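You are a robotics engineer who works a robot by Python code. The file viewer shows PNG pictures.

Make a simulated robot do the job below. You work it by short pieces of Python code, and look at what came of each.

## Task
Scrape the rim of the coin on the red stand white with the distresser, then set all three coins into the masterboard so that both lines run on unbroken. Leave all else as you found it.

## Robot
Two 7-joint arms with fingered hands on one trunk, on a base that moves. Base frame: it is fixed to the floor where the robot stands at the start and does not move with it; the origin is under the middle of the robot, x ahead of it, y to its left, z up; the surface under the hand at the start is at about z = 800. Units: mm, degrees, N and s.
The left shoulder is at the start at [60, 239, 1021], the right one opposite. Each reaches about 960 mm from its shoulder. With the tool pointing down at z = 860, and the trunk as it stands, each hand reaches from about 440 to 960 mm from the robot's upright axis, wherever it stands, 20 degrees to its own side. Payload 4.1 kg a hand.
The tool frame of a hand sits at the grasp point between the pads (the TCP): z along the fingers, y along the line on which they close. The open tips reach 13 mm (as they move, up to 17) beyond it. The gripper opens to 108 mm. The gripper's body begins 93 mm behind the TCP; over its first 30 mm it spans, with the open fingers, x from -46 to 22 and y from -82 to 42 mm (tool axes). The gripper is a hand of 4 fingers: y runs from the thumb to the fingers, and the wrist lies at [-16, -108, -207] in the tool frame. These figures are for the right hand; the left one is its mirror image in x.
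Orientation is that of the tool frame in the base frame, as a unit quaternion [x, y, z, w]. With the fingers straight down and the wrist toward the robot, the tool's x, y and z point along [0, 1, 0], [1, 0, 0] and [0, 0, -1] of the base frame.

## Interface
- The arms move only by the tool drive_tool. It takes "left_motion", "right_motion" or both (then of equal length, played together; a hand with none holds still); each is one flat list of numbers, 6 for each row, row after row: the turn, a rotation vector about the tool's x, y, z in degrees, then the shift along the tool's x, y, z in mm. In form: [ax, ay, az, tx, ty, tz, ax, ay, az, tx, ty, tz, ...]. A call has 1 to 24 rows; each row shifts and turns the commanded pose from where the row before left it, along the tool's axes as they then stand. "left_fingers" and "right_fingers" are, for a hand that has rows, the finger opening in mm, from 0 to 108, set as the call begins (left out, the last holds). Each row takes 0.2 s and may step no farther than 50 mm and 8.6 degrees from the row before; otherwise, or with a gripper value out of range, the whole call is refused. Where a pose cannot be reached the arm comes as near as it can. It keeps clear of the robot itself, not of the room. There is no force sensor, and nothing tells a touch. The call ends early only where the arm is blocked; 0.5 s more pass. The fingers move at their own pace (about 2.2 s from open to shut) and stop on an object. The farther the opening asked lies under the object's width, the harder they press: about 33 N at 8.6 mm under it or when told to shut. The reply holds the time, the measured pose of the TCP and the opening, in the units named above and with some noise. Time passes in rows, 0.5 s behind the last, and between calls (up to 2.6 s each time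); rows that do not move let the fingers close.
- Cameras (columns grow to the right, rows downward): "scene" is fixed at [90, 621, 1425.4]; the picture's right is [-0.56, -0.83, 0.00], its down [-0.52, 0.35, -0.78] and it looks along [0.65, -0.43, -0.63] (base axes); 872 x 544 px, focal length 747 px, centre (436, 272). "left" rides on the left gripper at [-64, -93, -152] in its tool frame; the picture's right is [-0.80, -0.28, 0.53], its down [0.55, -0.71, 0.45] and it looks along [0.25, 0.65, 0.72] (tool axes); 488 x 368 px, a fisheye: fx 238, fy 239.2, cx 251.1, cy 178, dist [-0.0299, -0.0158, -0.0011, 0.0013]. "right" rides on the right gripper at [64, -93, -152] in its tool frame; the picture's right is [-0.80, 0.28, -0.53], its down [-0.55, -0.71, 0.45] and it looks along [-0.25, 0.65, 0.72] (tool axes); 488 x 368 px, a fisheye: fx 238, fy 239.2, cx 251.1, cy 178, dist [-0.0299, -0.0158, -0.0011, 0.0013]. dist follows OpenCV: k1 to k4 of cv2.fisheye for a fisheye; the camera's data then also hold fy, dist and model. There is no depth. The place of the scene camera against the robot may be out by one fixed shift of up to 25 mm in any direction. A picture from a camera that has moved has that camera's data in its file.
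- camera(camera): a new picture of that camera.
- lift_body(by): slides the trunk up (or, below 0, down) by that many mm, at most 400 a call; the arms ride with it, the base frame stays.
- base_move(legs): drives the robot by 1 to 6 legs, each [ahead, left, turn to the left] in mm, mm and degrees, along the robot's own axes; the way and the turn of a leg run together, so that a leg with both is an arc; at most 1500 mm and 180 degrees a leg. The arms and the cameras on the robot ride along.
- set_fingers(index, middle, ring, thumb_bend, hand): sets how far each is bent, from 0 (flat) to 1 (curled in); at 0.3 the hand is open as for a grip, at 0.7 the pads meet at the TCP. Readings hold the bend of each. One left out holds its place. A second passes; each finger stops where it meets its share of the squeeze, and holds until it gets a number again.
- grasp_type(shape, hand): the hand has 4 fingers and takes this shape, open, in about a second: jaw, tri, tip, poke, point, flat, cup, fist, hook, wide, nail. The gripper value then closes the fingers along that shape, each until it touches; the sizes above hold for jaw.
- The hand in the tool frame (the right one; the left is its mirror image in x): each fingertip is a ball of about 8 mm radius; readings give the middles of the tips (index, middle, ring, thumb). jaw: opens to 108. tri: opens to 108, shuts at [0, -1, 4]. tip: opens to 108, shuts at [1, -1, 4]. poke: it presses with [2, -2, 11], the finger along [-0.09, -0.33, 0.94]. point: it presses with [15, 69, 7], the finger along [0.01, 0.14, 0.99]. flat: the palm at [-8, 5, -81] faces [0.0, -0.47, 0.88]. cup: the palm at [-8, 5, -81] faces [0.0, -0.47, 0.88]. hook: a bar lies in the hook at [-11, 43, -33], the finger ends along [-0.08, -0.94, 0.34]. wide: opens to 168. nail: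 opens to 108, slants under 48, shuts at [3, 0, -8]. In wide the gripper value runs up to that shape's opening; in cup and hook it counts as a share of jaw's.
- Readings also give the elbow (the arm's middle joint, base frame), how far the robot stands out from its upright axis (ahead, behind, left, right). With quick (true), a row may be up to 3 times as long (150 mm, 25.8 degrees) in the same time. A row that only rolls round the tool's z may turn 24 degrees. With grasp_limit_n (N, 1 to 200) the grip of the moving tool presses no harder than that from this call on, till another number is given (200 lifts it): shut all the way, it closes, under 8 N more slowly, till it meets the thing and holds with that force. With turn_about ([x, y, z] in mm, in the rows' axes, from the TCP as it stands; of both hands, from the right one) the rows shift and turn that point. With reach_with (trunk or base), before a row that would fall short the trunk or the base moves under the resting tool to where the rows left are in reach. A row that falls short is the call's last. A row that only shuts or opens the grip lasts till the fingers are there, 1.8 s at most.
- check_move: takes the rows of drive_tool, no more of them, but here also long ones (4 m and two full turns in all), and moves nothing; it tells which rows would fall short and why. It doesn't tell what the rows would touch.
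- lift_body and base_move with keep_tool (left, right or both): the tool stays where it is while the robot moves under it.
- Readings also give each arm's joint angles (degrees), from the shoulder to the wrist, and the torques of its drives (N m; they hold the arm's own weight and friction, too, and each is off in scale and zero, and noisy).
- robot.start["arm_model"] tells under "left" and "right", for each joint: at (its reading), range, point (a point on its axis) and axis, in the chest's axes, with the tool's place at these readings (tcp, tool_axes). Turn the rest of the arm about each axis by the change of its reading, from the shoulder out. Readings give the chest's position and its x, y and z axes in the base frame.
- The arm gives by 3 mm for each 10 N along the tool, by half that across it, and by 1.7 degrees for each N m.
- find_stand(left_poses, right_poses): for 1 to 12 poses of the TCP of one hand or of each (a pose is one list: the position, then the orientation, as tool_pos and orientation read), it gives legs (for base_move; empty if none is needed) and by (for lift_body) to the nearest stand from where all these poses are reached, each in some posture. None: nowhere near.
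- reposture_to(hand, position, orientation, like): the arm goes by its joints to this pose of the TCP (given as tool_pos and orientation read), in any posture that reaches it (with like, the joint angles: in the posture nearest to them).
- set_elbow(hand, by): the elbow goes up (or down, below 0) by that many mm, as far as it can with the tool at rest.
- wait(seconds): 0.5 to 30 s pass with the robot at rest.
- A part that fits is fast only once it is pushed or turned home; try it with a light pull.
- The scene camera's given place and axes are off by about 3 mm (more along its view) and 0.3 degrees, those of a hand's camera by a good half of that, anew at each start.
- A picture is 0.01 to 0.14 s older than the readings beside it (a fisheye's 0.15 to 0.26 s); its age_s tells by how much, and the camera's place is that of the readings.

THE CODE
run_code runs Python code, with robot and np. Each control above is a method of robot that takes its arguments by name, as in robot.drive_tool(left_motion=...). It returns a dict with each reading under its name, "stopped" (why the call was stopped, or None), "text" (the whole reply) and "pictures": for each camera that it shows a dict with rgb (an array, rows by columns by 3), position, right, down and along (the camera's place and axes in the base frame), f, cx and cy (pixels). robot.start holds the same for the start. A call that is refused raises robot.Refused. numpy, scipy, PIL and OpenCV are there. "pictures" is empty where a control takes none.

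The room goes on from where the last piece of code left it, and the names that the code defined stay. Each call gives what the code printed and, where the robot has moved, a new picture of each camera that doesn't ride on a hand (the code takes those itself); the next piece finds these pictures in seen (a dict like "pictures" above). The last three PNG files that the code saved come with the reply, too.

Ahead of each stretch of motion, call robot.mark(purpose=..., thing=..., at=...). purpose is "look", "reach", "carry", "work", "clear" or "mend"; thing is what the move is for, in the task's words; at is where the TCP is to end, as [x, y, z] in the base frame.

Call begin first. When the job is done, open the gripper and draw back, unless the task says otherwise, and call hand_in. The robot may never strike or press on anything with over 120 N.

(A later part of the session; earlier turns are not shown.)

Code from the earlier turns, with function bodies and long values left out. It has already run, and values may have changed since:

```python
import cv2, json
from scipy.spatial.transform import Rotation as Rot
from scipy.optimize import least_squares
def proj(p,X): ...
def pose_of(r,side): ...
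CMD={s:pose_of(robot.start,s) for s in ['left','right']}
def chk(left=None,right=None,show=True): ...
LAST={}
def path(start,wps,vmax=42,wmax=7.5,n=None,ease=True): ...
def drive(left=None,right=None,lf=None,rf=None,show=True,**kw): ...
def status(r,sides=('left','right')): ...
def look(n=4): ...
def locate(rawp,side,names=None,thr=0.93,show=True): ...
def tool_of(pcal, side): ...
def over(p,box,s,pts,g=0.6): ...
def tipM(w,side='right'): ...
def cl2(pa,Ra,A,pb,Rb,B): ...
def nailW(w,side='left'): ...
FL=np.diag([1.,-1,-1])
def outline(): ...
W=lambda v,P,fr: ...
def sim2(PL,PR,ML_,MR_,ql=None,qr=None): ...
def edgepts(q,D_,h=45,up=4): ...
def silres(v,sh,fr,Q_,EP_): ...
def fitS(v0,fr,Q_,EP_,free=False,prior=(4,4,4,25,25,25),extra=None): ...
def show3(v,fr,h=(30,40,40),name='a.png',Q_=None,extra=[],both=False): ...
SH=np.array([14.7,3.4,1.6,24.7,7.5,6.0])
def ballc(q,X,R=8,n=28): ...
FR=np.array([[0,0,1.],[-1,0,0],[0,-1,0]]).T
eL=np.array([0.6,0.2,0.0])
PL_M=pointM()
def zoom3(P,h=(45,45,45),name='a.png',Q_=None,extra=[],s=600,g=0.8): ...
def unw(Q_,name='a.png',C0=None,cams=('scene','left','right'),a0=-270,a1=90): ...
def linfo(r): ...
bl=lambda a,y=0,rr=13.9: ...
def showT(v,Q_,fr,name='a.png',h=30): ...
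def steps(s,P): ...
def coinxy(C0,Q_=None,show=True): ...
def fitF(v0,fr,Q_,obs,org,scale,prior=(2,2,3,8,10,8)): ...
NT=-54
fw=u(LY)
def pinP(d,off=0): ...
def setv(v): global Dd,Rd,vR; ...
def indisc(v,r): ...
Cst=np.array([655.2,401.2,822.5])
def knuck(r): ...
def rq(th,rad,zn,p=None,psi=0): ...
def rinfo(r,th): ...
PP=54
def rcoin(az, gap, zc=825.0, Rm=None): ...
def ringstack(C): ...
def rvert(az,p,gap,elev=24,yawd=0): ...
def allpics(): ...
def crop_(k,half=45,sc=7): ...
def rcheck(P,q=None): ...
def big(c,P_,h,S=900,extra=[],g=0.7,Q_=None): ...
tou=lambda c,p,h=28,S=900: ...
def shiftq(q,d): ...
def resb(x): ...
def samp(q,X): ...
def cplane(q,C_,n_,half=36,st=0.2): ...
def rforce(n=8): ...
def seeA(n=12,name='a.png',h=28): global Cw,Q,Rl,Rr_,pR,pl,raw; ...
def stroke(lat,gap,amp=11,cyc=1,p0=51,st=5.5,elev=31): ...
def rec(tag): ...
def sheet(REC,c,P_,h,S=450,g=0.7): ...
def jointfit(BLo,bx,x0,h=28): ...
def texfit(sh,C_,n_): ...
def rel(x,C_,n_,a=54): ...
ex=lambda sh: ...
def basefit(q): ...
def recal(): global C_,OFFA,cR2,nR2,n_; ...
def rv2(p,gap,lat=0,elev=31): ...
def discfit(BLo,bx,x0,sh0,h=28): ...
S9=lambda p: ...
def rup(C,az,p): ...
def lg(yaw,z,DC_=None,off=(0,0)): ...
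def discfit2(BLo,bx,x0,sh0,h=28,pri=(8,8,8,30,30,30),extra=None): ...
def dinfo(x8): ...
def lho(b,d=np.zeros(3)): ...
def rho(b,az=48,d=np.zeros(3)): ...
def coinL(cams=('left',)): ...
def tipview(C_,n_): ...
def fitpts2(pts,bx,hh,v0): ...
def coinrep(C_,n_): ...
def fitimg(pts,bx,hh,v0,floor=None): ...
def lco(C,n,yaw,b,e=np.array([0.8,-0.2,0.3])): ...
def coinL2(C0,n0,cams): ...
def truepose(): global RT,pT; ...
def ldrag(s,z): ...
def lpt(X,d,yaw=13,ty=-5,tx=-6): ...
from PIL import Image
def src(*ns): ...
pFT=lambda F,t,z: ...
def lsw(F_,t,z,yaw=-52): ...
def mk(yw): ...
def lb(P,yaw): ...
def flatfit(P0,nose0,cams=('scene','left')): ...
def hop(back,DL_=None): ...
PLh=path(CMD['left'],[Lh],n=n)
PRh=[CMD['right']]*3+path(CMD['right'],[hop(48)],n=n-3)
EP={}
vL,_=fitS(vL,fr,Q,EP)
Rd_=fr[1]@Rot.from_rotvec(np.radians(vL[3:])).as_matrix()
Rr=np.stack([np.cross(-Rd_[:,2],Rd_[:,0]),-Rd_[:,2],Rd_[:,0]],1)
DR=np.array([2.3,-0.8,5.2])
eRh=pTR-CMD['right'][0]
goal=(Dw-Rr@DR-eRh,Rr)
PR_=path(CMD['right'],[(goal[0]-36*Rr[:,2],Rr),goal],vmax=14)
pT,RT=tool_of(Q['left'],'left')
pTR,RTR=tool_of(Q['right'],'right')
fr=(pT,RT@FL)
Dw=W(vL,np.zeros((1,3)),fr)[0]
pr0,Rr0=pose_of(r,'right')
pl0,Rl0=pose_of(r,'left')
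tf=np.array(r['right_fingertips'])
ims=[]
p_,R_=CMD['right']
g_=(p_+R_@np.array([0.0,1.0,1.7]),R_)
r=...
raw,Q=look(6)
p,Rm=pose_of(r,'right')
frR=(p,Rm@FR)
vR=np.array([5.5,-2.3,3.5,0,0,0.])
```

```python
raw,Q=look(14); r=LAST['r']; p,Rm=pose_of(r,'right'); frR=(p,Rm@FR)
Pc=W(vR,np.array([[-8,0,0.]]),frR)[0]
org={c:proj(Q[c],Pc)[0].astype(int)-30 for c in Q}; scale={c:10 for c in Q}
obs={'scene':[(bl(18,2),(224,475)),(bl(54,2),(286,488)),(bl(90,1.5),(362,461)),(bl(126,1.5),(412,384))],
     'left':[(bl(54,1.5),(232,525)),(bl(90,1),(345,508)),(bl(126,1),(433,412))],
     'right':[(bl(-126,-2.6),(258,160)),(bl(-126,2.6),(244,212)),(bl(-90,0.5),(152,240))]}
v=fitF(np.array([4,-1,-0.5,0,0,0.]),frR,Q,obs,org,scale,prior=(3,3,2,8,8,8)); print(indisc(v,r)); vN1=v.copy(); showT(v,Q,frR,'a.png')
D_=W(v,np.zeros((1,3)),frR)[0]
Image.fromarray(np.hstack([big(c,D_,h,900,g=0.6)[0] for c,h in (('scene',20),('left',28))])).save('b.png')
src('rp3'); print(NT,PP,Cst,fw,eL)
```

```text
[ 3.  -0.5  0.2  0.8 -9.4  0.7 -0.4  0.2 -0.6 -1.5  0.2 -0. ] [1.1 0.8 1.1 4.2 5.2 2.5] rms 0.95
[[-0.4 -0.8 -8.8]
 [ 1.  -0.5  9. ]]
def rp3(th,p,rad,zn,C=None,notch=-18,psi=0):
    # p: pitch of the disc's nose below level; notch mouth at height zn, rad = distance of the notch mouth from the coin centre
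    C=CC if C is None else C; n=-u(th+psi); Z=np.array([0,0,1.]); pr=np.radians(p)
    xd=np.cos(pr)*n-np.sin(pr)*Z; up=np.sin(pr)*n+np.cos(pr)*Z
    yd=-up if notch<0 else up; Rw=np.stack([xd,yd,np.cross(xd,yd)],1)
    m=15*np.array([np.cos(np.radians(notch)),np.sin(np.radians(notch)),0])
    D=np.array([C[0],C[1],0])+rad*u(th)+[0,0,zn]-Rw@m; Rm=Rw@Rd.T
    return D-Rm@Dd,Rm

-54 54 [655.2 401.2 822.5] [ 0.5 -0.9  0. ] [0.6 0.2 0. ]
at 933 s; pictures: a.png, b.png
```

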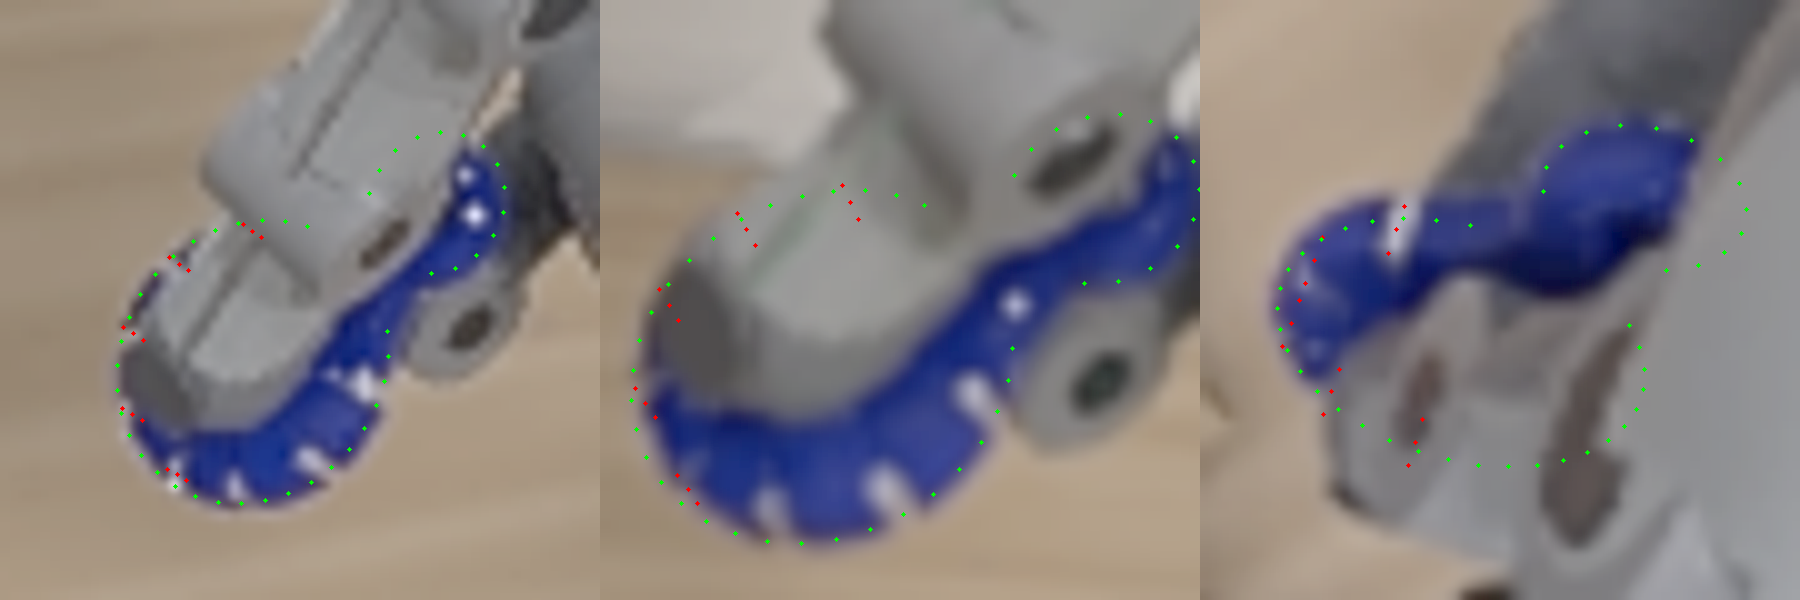

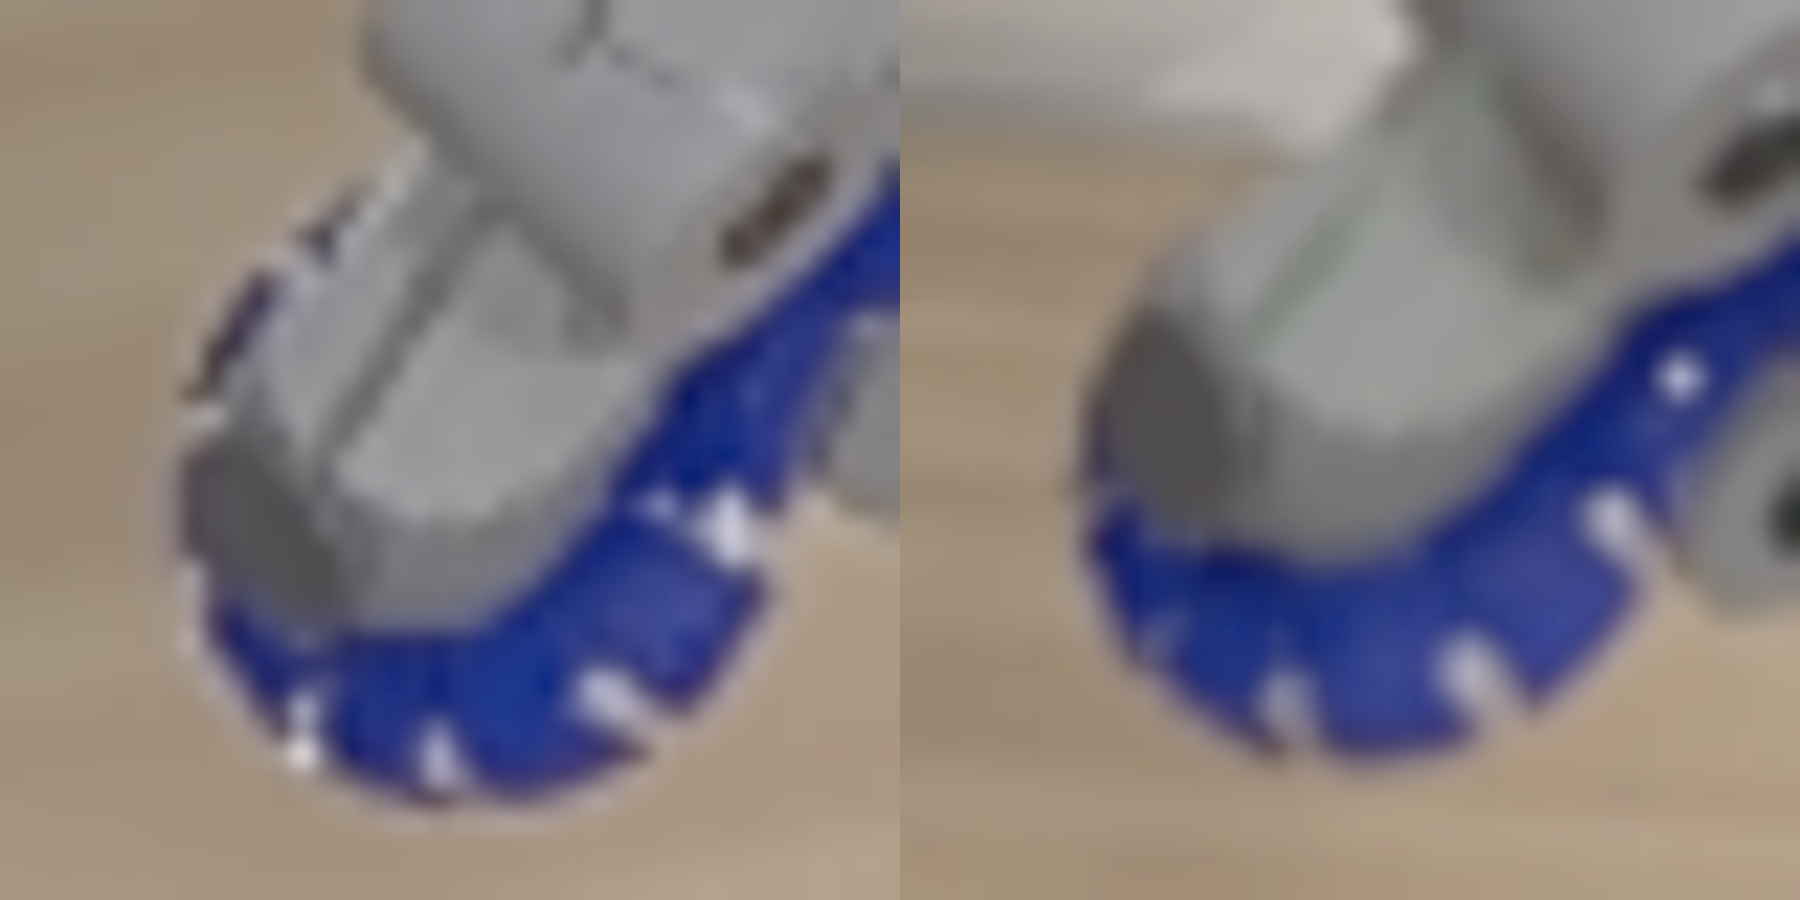

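```python
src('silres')
def getEP(Q_,D_,h=45):
    EP={}
    for c in Q_:
        e_,col=edgepts(Q_[c],D_,h=h); 
        if len(e_): EP[c]=e_[(col[:,0]-col[:,2])>18]
    return EP
def silfit(v0,sets,prior=(3,3,3,10,10,10),sg={'scene':1.5,'left':2.5,'right':0.6},blobs=None):
    # sets: list of (fr,Q,EP); every picture gets its own small shift
    keys=[(i,c) for i,s_ in enumerate(sets) for c in s_[2] if len(s_[2][c])>4]; v0=np.array(v0,float)
    def res(x):
        o=[]
        for j,(i,c) in enumerate(keys):
            fr_,Q_,EP_=sets[i]; sh=x[6+2*j:8+2*j]
            o+=[silres(x[:6],SH,fr_,{c:Q_[c]},{c:EP_[c]-sh})/0.45,sh/sg[c]]
            if blobs and (i,c) in blobs:
                for P_,uv in blobs[(i,c)]: o.append((proj(Q_[c],W(x[:6],P_[None],fr_))[0]+sh-uv)/0.5)
        o.append((x[:6]-v0)/np.array(prior)); return np.concatenate(o)
    def jac(x):
        f0=res(x); hs=np.r_[[0.1]*3,[0.5]*3,[0.1]*(len(x)-6)]
        return np.stack([(res(x+h_*e)-res(x-h_*e))/(2*h_) for h_,e in zip(hs,np.eye(len(x)))],1)
    s=least_squares(res,np.r_[v0,np.zeros(2*len(keys))],jac=jac,loss='soft_l1',max_nfev=25)
    print(s.x.round(1),'sd',np.sqrt(np.diag(np.linalg.inv(s.jac.T@s.jac)))[:6].round(1),'rms',np.sqrt(np.mean(s.fun**2)).round(2),[(k,len(sets[k[0]][2][k[1]])) for k in keys]); return s.x[:6]
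SET1=(frR,dict(Q),getEP(Q,D_))
topx=lambda c,uv:(np.array(uv)+0.5)/scale[c]-0.5+org[c]
BL1={(0,c):[(P_,topx(c,uv)) for P_,uv in obs[c]] for c in obs}
v=silfit(vN1,[SET1]); v=silfit(vN1,[SET1],blobs=BL1); vN1=v.copy(); print(indisc(v,r))
ims=[]
for c in Q:
    a,box=big(c,D_,30,600,g=0.6,extra=[(W(v,outline(),frR),(0,255,0))])
    for x in (SET1[2][c]-box[:2]+0.5)*10: cv2.circle(a,(int(x[0]),int(x[1])),2,(255,0,0),-1)
    ims.append(a)
Image.fromarray(np.hstack(ims)).save('a.png')
```

```text
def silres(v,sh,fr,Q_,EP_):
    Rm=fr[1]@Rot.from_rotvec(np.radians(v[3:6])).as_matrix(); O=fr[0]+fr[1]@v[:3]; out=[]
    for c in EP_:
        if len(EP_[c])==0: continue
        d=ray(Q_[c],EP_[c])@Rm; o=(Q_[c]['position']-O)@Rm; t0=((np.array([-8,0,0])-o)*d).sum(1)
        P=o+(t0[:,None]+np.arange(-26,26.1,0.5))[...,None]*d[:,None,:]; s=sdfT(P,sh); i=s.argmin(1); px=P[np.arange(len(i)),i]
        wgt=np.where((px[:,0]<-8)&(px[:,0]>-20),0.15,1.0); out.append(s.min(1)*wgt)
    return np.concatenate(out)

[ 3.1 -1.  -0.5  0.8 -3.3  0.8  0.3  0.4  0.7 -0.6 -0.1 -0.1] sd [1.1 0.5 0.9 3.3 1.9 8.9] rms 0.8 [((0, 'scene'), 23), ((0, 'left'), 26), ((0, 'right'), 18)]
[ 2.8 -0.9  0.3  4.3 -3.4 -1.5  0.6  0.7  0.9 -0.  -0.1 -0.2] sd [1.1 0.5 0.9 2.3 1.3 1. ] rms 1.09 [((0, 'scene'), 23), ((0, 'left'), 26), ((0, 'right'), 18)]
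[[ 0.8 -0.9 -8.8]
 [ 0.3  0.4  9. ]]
at 933 s; pictures: a.png
```

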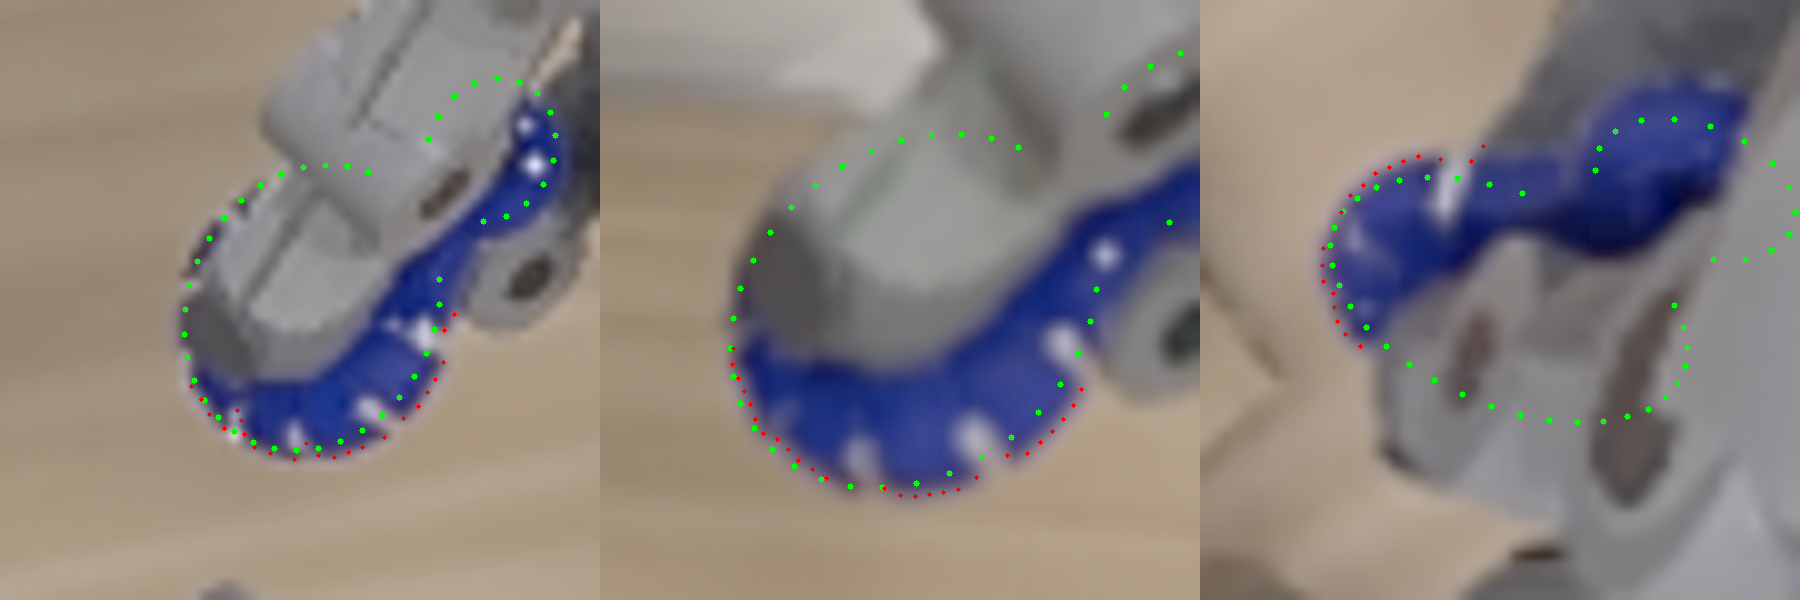

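```python
setv([2.9,-0.9,0,2,-4,-1]); PP=54; NT=-54; CC=np.array([654.4,403.3,822.5]); Cst=np.array([655.2,402.0,822.5])
MR9=tipM(3.5)
psif=lambda t:np.interp(t,[-182,-160,-78,-50],[12,2,0,-3])
Rw_=rq(-95,55,832,psi=0)
Rr=path(CMD['right'],[(CMD['right'][0]+[0,-22,8],CMD['right'][1]),Rw_],vmax=30)
Ll=[CMD['left']]*2+path(CMD['left'],[pinP(-45)],n=len(Rr)-2)
print(len(Rr),steps('right',Rr),steps('left',Ll))
ql_,qr_=sim2(Ll[::2]+[Ll[-1]],Rr[::2]+[Rr[-1]],tipM(48,'left'),MR9)
print(cl2(*pinP(-45),PL_M,*Rw_,MR9),cl2(*pinP(-45),tipM(108,'left'),*Rw_,MR9))
ths=[-50,-65,-80,-95,-110,-125,-140,-155,-170,-180]
_=sim2([pinP(11)]*len(ths),[rq(t,29,822.5,psi=psif(t)) for t in ths],PL_M,MR9,ql_,qr_)
```

```text
14 (np.float64(6.9), np.float64(20.7)) (np.float64(6.1), np.float64(12.7))
0 e 0 0 m 18 44 hh 41.5 index index env 61.4 table 74.0 album card 183 tab 183 wall 96 arms 309
1 e 0 0 m 20 42 hh 52.6 index thumb env 60.5 table 77.4 album card 190 tab 184 wall 96 arms 322
2 e 0 0 m 26 40 hh 64.8 index thumb env 44.8 frame 76.5 album card 198 tab 177 wall 98 arms 342
3 e 0 0 m 35 38 hh 75.3 index thumb env 39.0 frame 72.5 album card 201 tab 188 wall 106 arms 366
4 e 0 0 m 33 36 hh 81.5 index thumb env 35.9 frame 63.0 album card 196 tab 201 wall 98 arms 388
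5 e 0 0 m 29 37 hh 85.9 index thumb env 33.7 frame 50.6 album card 183 tab 213 wall 93 arms 406
6 e 0 0 m 27 31 hh 93.4 index thumb env 32.1 wall 30.3 table card 165 tab 224 wall 91 arms 419
7 e 0 0 m 27 29 hh 95.7 index thumb env 29.3 wall 21.7 plank card 161 tab 226 wall 91 arms 421
(np.float64(66.8), 'index', 'thumb') (np.float64(74.9), 'index', 'index')
0 e 0 0 m 28 14 hh 30.0 index thumb env -7.1 coinR 6.2 plank card 98 tab 170 wall 88 arms 433
1 e 0 0 m 28 30 hh 29.4 index thumb env -7.1 coinR 6.2 plank card 105 tab 170 wall 88 arms 426
2 e 0 0 m 28 31 hh 28.6 index thumb env -7.1 coinR 5.9 coinR card 123 tab 170 wall 88 arms 413
3 e 0 0 m 28 28 hh 27.6 index thumb env -7.1 coinR 4.8 coinR card 142 tab 170 wall 88 arms 393
4 e 0 0 m 28 30 hh 26.7 index thumb env -7.1 coinR 3.7 coinR card 161 tab 170 wall 88 arms 363
5 e 0 0 m 28 27 hh 25.8 index thumb env -7.1 coinR 2.5 coinR card 176 tab 170 wall 88 arms 323
6 e 0 0 m 28 16 hh 25.0 index thumb env -7.1 coinR 1.5 coinR card 192 tab 170 wall 88 arms 275
7 e 0 0 m 28 7 hh 24.5 index thumb env -7.1 coinR 0.6 coinR card 211 tab 170 wall 88 arms 224
8 e 0 0 m 28 3 hh 23.8 index index env -7.1 coinR 0.1 coinR card 230 tab 170 wall 88 arms 184
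9 e 0 0 m 28 3 hh 20.0 cam wrist env -7.1 coinR -1.0 coinR card 252 tab 170 wall 88 arms 163
at 933 s; pictures: none, as the robot has not moved
```

```python
Rw_=rq(-95,50,829,psi=0)
Rr=path(CMD['right'],[(CMD['right'][0]+[0,-22,8],CMD['right'][1]),Rw_],vmax=30)
Ll=[CMD['left']]*2+path(CMD['left'],[pinP(-45)],n=len(Rr)-2)
print(chk(Ll,Rr,show=False)['text'][:60])
robot.mark(purpose='reach',thing='coin on the red stand, to hold it down',at=pinP(29)[0].round().tolist())
r=drive(left=Ll,right=Rr,show=False)
r=robot.grasp_type(shape='point',hand='left'); LAST['r']=r
r=drive(left=[pinP(d) for d in (-38,-28,-18,-10,-6)],grasp_limit_n=200); status(r,['right']); linfo(r); rLfree=r; rRfree=r
raw,Q=look(10); p,Rm=pose_of(r,'right'); frR=(p,Rm@FR); showT(vR,Q,frR,'a.png'); zoom3(CC,(45,55,55),'b.png'); print(coinxy(CC))
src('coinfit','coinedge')
```

```text
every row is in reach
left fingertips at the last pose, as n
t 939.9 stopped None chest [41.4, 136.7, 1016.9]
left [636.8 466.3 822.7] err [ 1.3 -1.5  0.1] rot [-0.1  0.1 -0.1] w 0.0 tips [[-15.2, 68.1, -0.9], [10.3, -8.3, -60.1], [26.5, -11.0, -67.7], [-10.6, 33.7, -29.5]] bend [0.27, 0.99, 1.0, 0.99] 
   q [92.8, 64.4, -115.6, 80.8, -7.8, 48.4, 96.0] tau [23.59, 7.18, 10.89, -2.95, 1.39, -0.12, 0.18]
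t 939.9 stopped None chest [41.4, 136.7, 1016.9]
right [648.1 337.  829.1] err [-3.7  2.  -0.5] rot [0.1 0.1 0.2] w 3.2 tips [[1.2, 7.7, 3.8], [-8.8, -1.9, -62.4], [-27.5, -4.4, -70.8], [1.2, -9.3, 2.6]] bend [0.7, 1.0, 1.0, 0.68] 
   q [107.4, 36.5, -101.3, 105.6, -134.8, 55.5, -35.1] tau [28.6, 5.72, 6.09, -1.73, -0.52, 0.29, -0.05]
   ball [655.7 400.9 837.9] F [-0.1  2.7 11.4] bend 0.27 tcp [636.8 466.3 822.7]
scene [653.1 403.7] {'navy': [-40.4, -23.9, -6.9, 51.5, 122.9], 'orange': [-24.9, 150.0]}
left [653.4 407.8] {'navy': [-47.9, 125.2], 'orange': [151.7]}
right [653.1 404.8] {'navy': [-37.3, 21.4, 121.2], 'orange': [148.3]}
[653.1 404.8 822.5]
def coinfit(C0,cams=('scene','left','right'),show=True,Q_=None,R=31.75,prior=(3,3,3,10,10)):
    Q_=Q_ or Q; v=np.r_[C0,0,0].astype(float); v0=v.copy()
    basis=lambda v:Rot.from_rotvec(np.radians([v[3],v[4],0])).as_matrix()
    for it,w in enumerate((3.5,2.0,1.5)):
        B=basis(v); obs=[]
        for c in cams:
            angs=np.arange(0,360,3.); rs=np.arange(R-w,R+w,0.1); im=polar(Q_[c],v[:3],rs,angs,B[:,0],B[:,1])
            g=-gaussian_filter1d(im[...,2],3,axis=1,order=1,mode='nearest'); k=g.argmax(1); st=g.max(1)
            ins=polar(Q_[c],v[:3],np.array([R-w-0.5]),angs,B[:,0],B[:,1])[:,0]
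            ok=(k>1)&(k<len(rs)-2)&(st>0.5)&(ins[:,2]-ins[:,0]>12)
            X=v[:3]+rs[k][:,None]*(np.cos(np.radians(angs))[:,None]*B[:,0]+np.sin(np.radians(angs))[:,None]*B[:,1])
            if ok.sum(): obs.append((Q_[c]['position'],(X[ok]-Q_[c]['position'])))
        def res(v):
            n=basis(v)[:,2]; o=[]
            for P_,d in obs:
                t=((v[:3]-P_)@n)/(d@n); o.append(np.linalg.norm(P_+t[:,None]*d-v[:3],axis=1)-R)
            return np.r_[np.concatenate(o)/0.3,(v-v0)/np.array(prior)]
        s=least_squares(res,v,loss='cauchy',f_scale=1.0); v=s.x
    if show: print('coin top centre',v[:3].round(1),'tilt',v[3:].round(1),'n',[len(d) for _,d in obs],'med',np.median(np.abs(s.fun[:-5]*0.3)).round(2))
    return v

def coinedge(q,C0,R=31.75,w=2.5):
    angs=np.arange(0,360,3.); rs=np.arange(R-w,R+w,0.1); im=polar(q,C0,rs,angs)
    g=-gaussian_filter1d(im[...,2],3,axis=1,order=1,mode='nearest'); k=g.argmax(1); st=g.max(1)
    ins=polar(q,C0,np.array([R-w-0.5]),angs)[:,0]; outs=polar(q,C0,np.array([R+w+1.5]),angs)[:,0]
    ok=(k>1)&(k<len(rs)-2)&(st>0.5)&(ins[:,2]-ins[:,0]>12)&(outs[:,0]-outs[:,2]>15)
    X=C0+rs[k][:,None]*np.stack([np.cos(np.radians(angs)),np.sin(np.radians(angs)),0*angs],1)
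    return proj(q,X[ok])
at 940 s; pictures: scene, a.png, b.png
```

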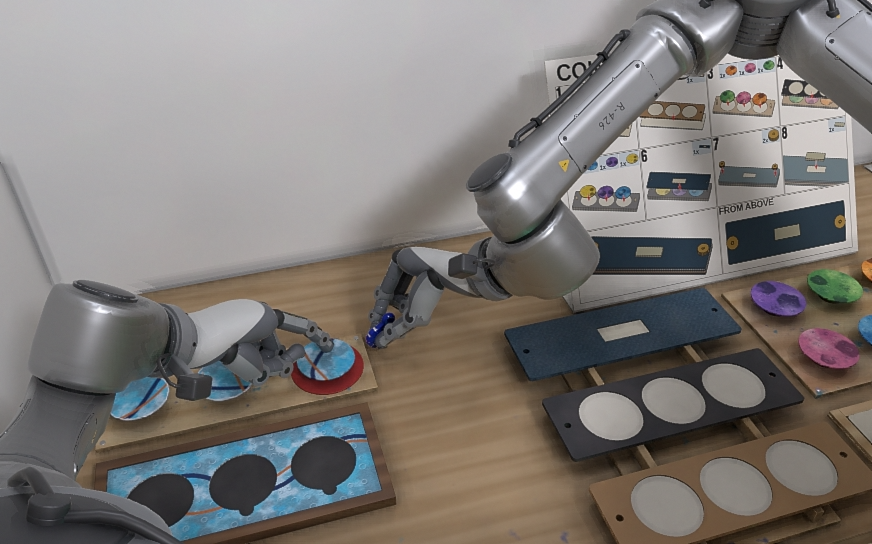

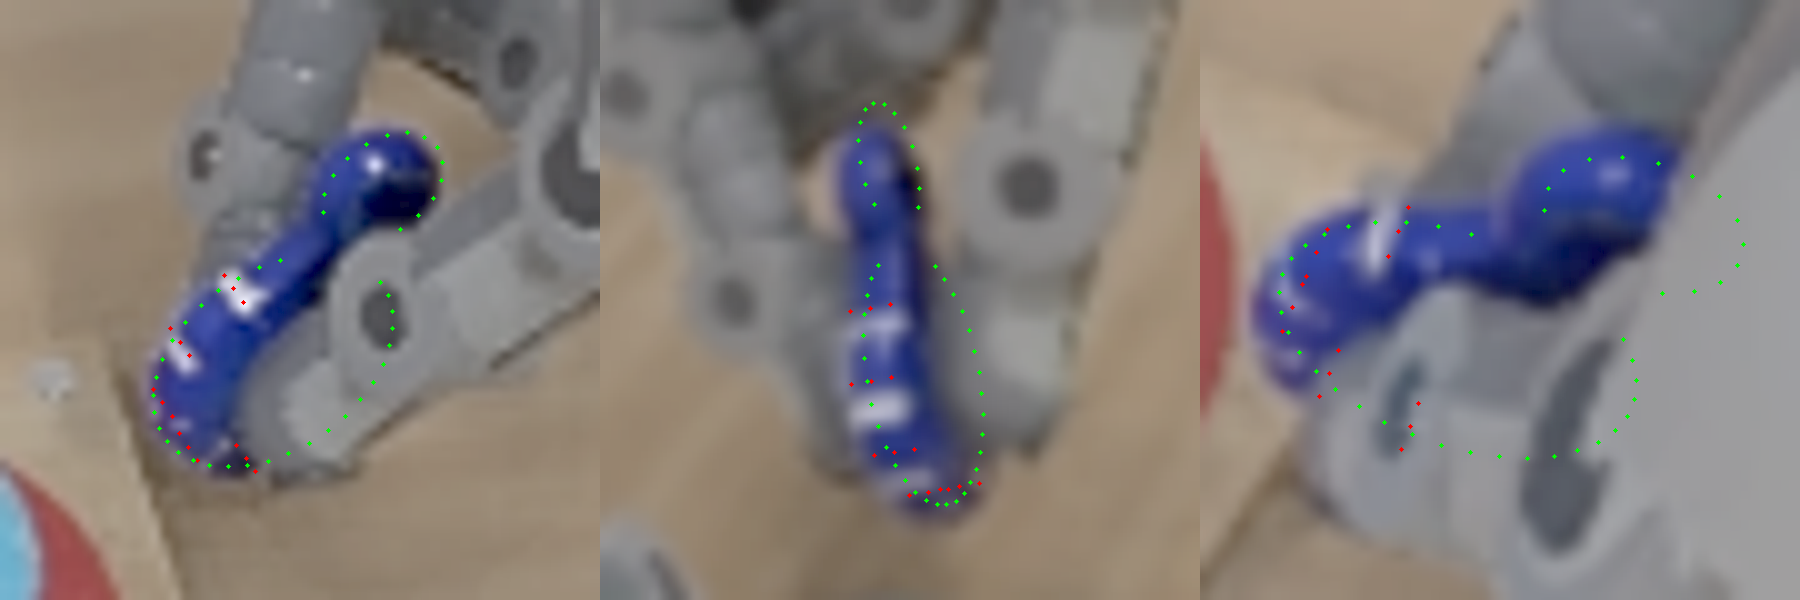

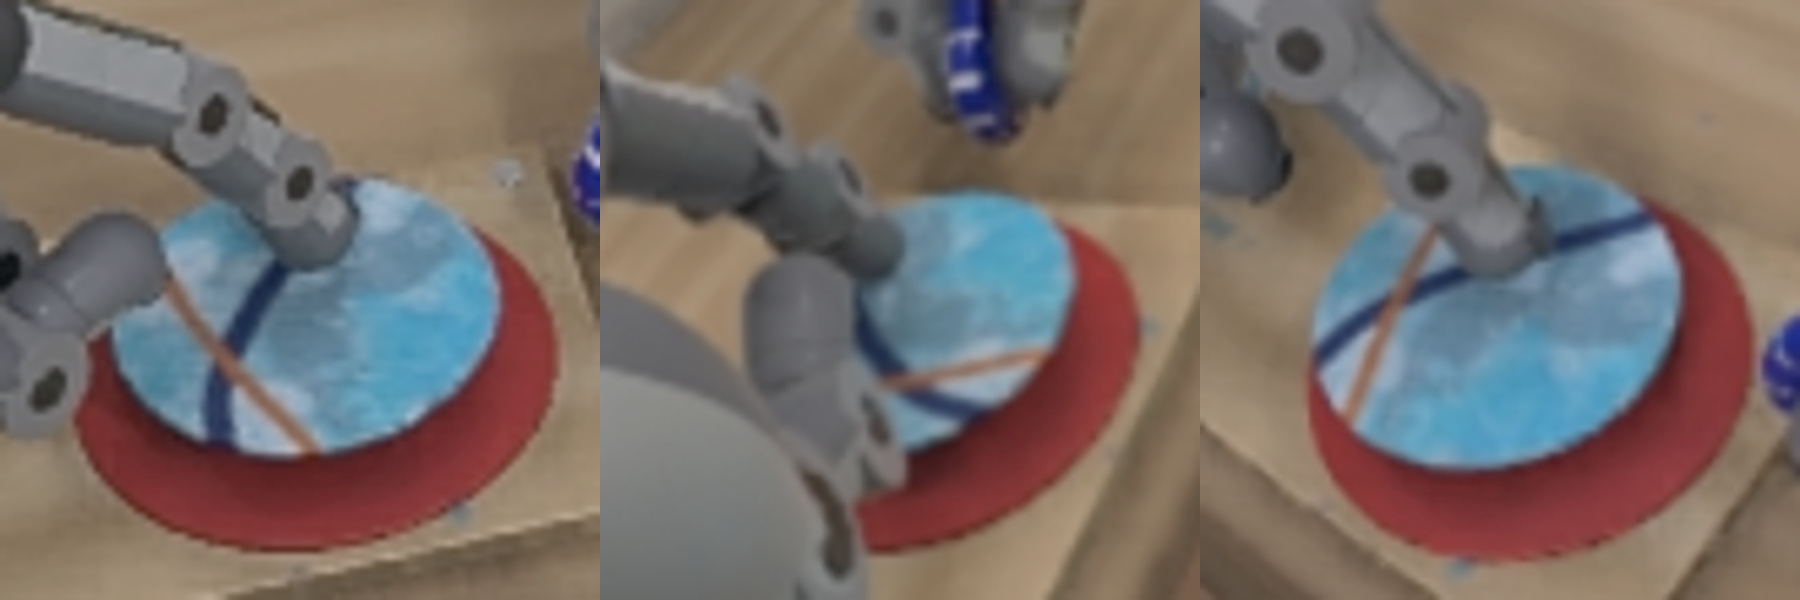

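```python
Pc=W(vR,np.array([[-8,0,0.]]),frR)[0]
org={c:proj(Q[c],Pc)[0].astype(int)-30 for c in Q}; scale={c:10 for c in Q}
obs={'scene':[(bl(-126,0,13.2),(240,293)),(bl(-90,0,13.2),(181,355))],
     'left':[(bl(-126,0,13.2),(281,325)),(bl(-90,0,13.2),(281,408)),(bl(-54,0,13.2),(305,478))],
     'right':[(bl(-126,-2.6,13.2),(186,212)),(bl(-126,2.6,13.2),(175,263))]}
D_=W(vR,np.zeros((1,3)),frR)[0]
SET2=(frR,dict(Q),getEP(Q,D_)); BL2={(0,c):[(P_,topx(c,uv)) for P_,uv in obs[c]] for c in obs}
v=silfit(vR,[SET2],blobs=BL2); vN2=v.copy(); print(indisc(v,r))
def showE(v,S,name='a.png',h=30):
    fr_,Q_,EP_=S; ims=[]; D_=W(v,np.array([[-8,0,0.]]),fr_)[0]
    for c in Q_:
        a,box=big(c,D_,h,600,g=0.6,extra=[(W(v,outline(),fr_),(0,255,0)),(W(v,np.array([bl(a,y,13.2) for a in (-18,-54,-90,-126) for y in (-2.5,2.5)]),fr_),(255,255,0))],Q_=Q_)
        for x in (EP_.get(c,np.zeros((0,2)))-box[:2]+0.5)*300/h: cv2.circle(a,(int(x[0]),int(x[1])),2,(255,0,0),-1)
        ims.append(a)
    Image.fromarray(np.hstack(ims)).save(name)
showE(v,SET2)
Rw=frR[1]@Rot.from_rotvec(np.radians(v[3:6])).as_matrix(); print('axis',Rw[:,2].round(3),'notch dir',(Rw@bl(-54,0,1)).round(3))
```

```text
[ 3.8 -1.8 -0.2 -2.5 -5.6  1.   1.2 -0.1  0.5  1.5 -0.2 -0.1] sd [1.7 0.7 1.1 1.5 1.  1.3] rms 0.82 [((0, 'scene'), 18), ((0, 'left'), 13), ((0, 'right'), 15)]
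[[-0.7  0.9 -7.5]
 [-0.2  0.2  9.6]]
axis [-1.  0. -0.] notch dir [ 0.  1. -0.]
at 940 s; pictures: a.png
```

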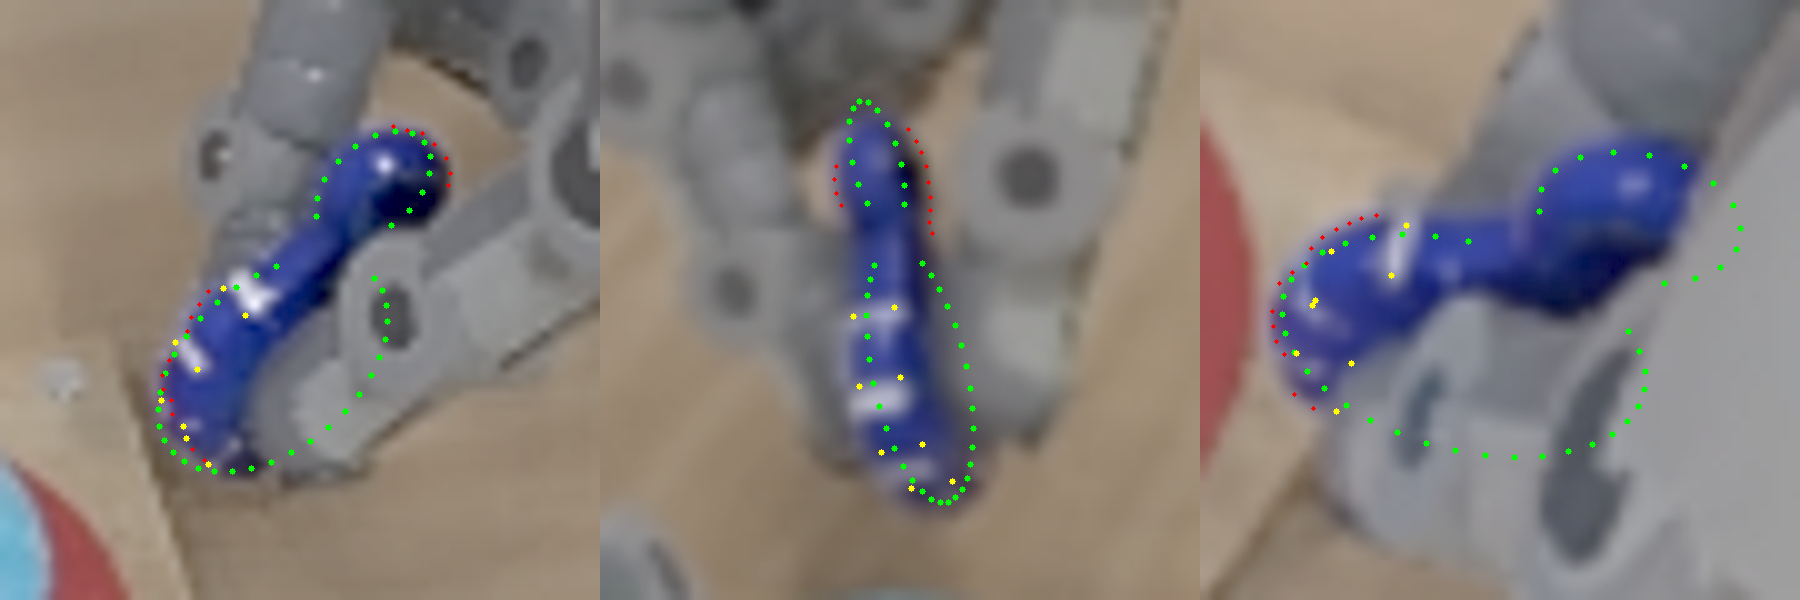

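```python
setv(vN2)
eRt=lambda t:np.array([np.interp(t,[-181,-95,-54],a) for a in ([-4.8,-3.5,-3.4],[0.5,1.6,1.8],[1.3,0.6,0.8])])
r=drive(left=[pinP(d) for d in (-2,2,6,11,16,21,26,29)],show=False); linfo(r); print(knuck(r))
raw,Q=look(4); Cn=coinxy(CC); print(Cn); CC=np.r_[Cn[:2],822.5]
robot.mark(purpose='work',thing='rim of the coin on the red stand',at=rq(-95,29,822.5)[0].round().tolist())
r=drive(right=[rq(-95,47,827),rq(-95,41,824.5),rq(-95,36,823.3),rq(-95,33.5,823.0)],show=False); rinfo(r,-95)
raw,Q=look(8); p,Rm=pose_of(r,'right'); frR=(p,Rm@FR); Q0=dict(Q); frR0=frR
SET3=(frR,dict(Q),getEP(Q,W(vR,np.zeros((1,3)),frR)[0])); showE(vR,SET3)
N_=W(vR,bl(-54,0,15)[None],frR)[0]
Image.fromarray(np.hstack([big(c,N_,h,600)[0] for c,h in (('scene',14),('left',18),('right',20))])).save('b.png')
```

```text
ball [656.5 398.8 827.4] F [  2.9  -6.3 -25.1] bend 0.21 tcp [636.2 470.7 801. ]
(np.float64(3.1), 'curl', array([664., 493., 837.]))
scene [653.3 403.2] {'navy': [-38.2, 15.3, 122.8], 'orange': [33.8, 150.1]}
left [655.1 404.3] {'navy': [-38.1, 59.4, 123.4], 'orange': [33.2, 150.1]}
right [654.3 402.8] {'navy': [-38.2, 122.0], 'orange': [148.8]}
[654.3 403.2 822.5]
th -95 err rad 0.3 tan 0.3 z 0.6 notch r 33.8 th -95 z 823.5 wrist [-0.59, 0.25, -0.05] tips [[1.2, 7.7, 3.8], [1.2, -9.3, 2.6]]
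at 944 s; pictures: scene, a.png, b.png
```

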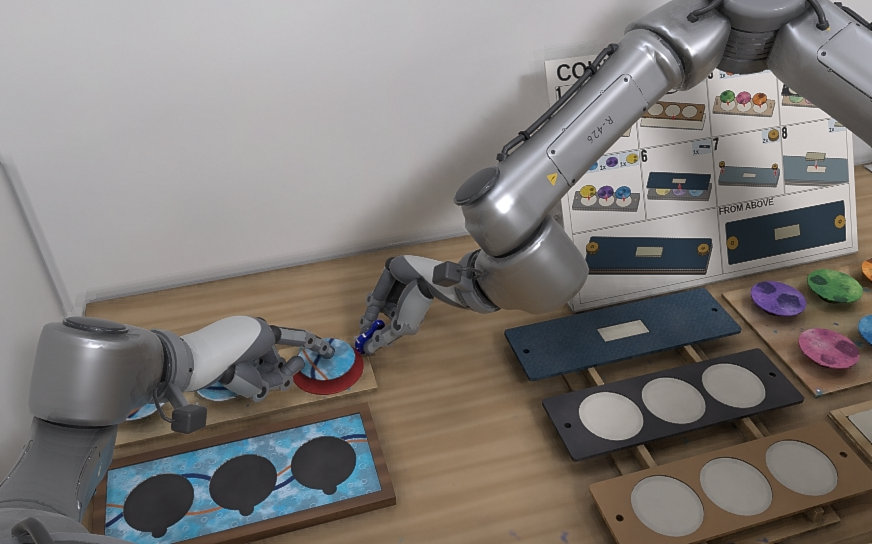

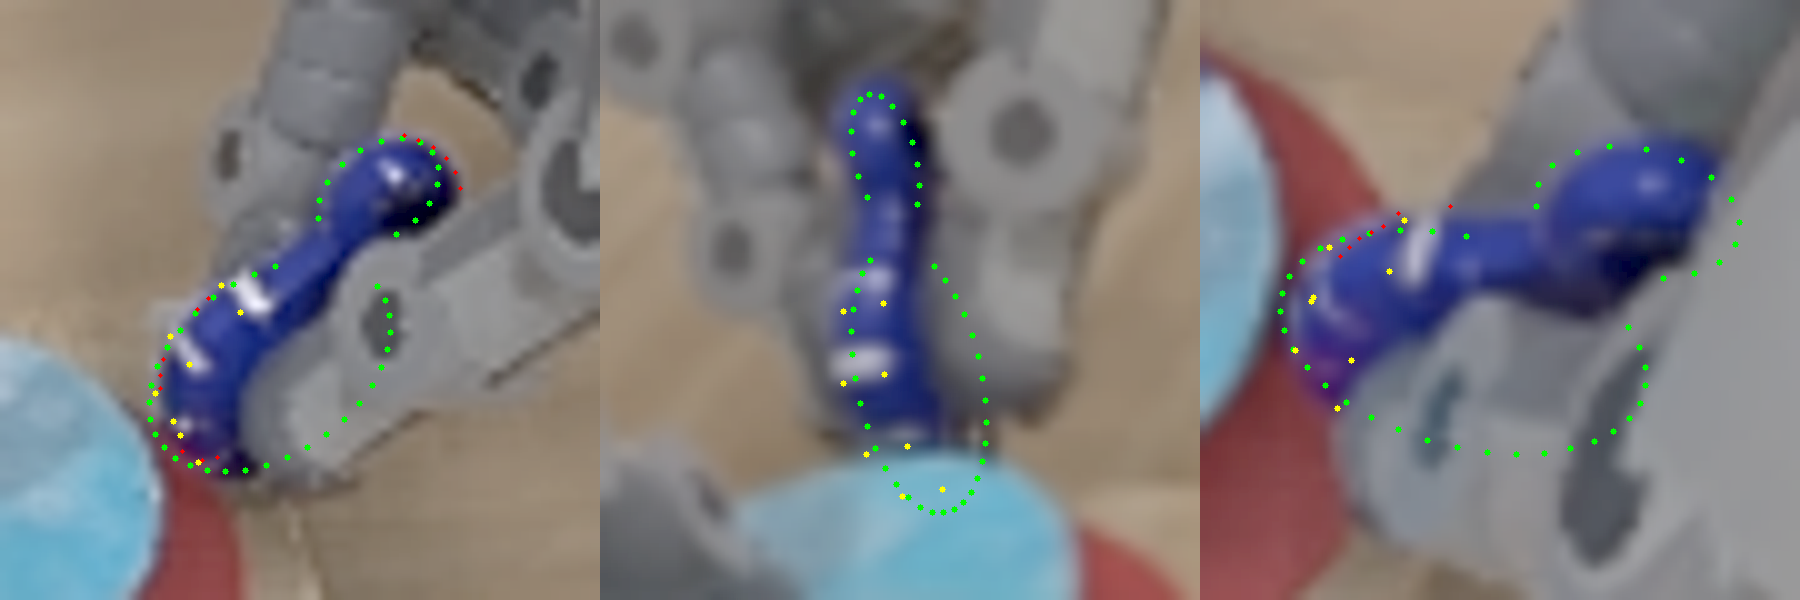

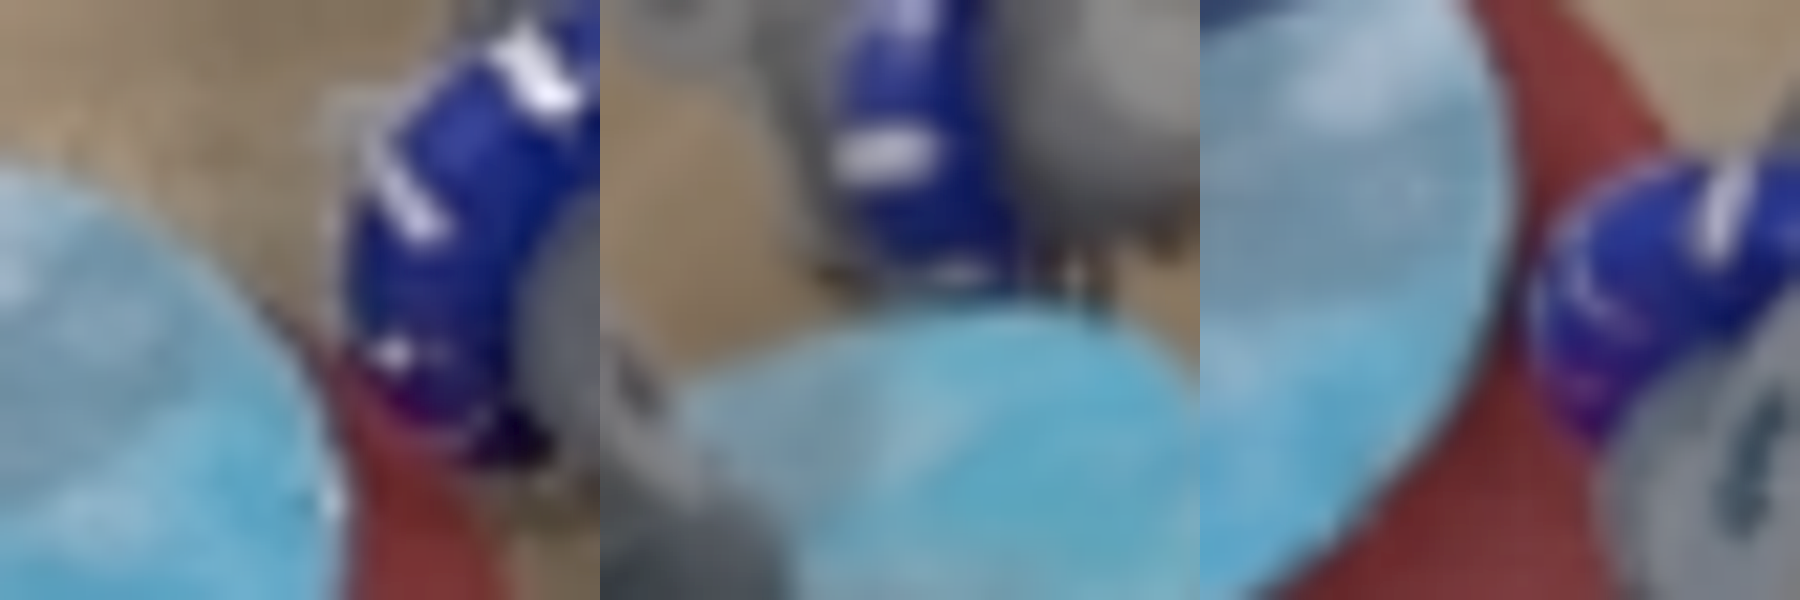

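```python
unw(Q,'a.png',C0=CC)
box=(205,195,285,265)
ims=[np.array(Image.fromarray(S_[1]['right']['rgb']).crop(box).resize((600,525),Image.BICUBIC)) for S_ in (SET1,SET2,SET3)]
Image.fromarray(np.hstack(ims)).save('b.png')
Image.fromarray(np.hstack([big('scene',CC+[0,0,1],38,900,g=1.0)[0],big('scene',np.array([688,507.3,823.5]),38,900,g=1.0,Q_=SET1[1])[0]])).save('c.png')
for S_ in (SET1,SET2,SET3):
    pt_,Rt_=tool_of(S_[1]['right'],'right'); print((S_[0][0]-pt_).round(2),np.degrees(Rot.from_matrix(S_[0][1]@FR.T@Rt_.T).as_rotvec()).round(2))
```

```text
[0.3 1.1 0.9] [0.  0.1 0.2]
[ 0.6 -0.4 -1.2] [0.1 0.1 0. ]
[-0.1  1.1  0.1] [-0.1 -0.   0.1]
at 944 s; pictures: a.png, b.png, c.png
```

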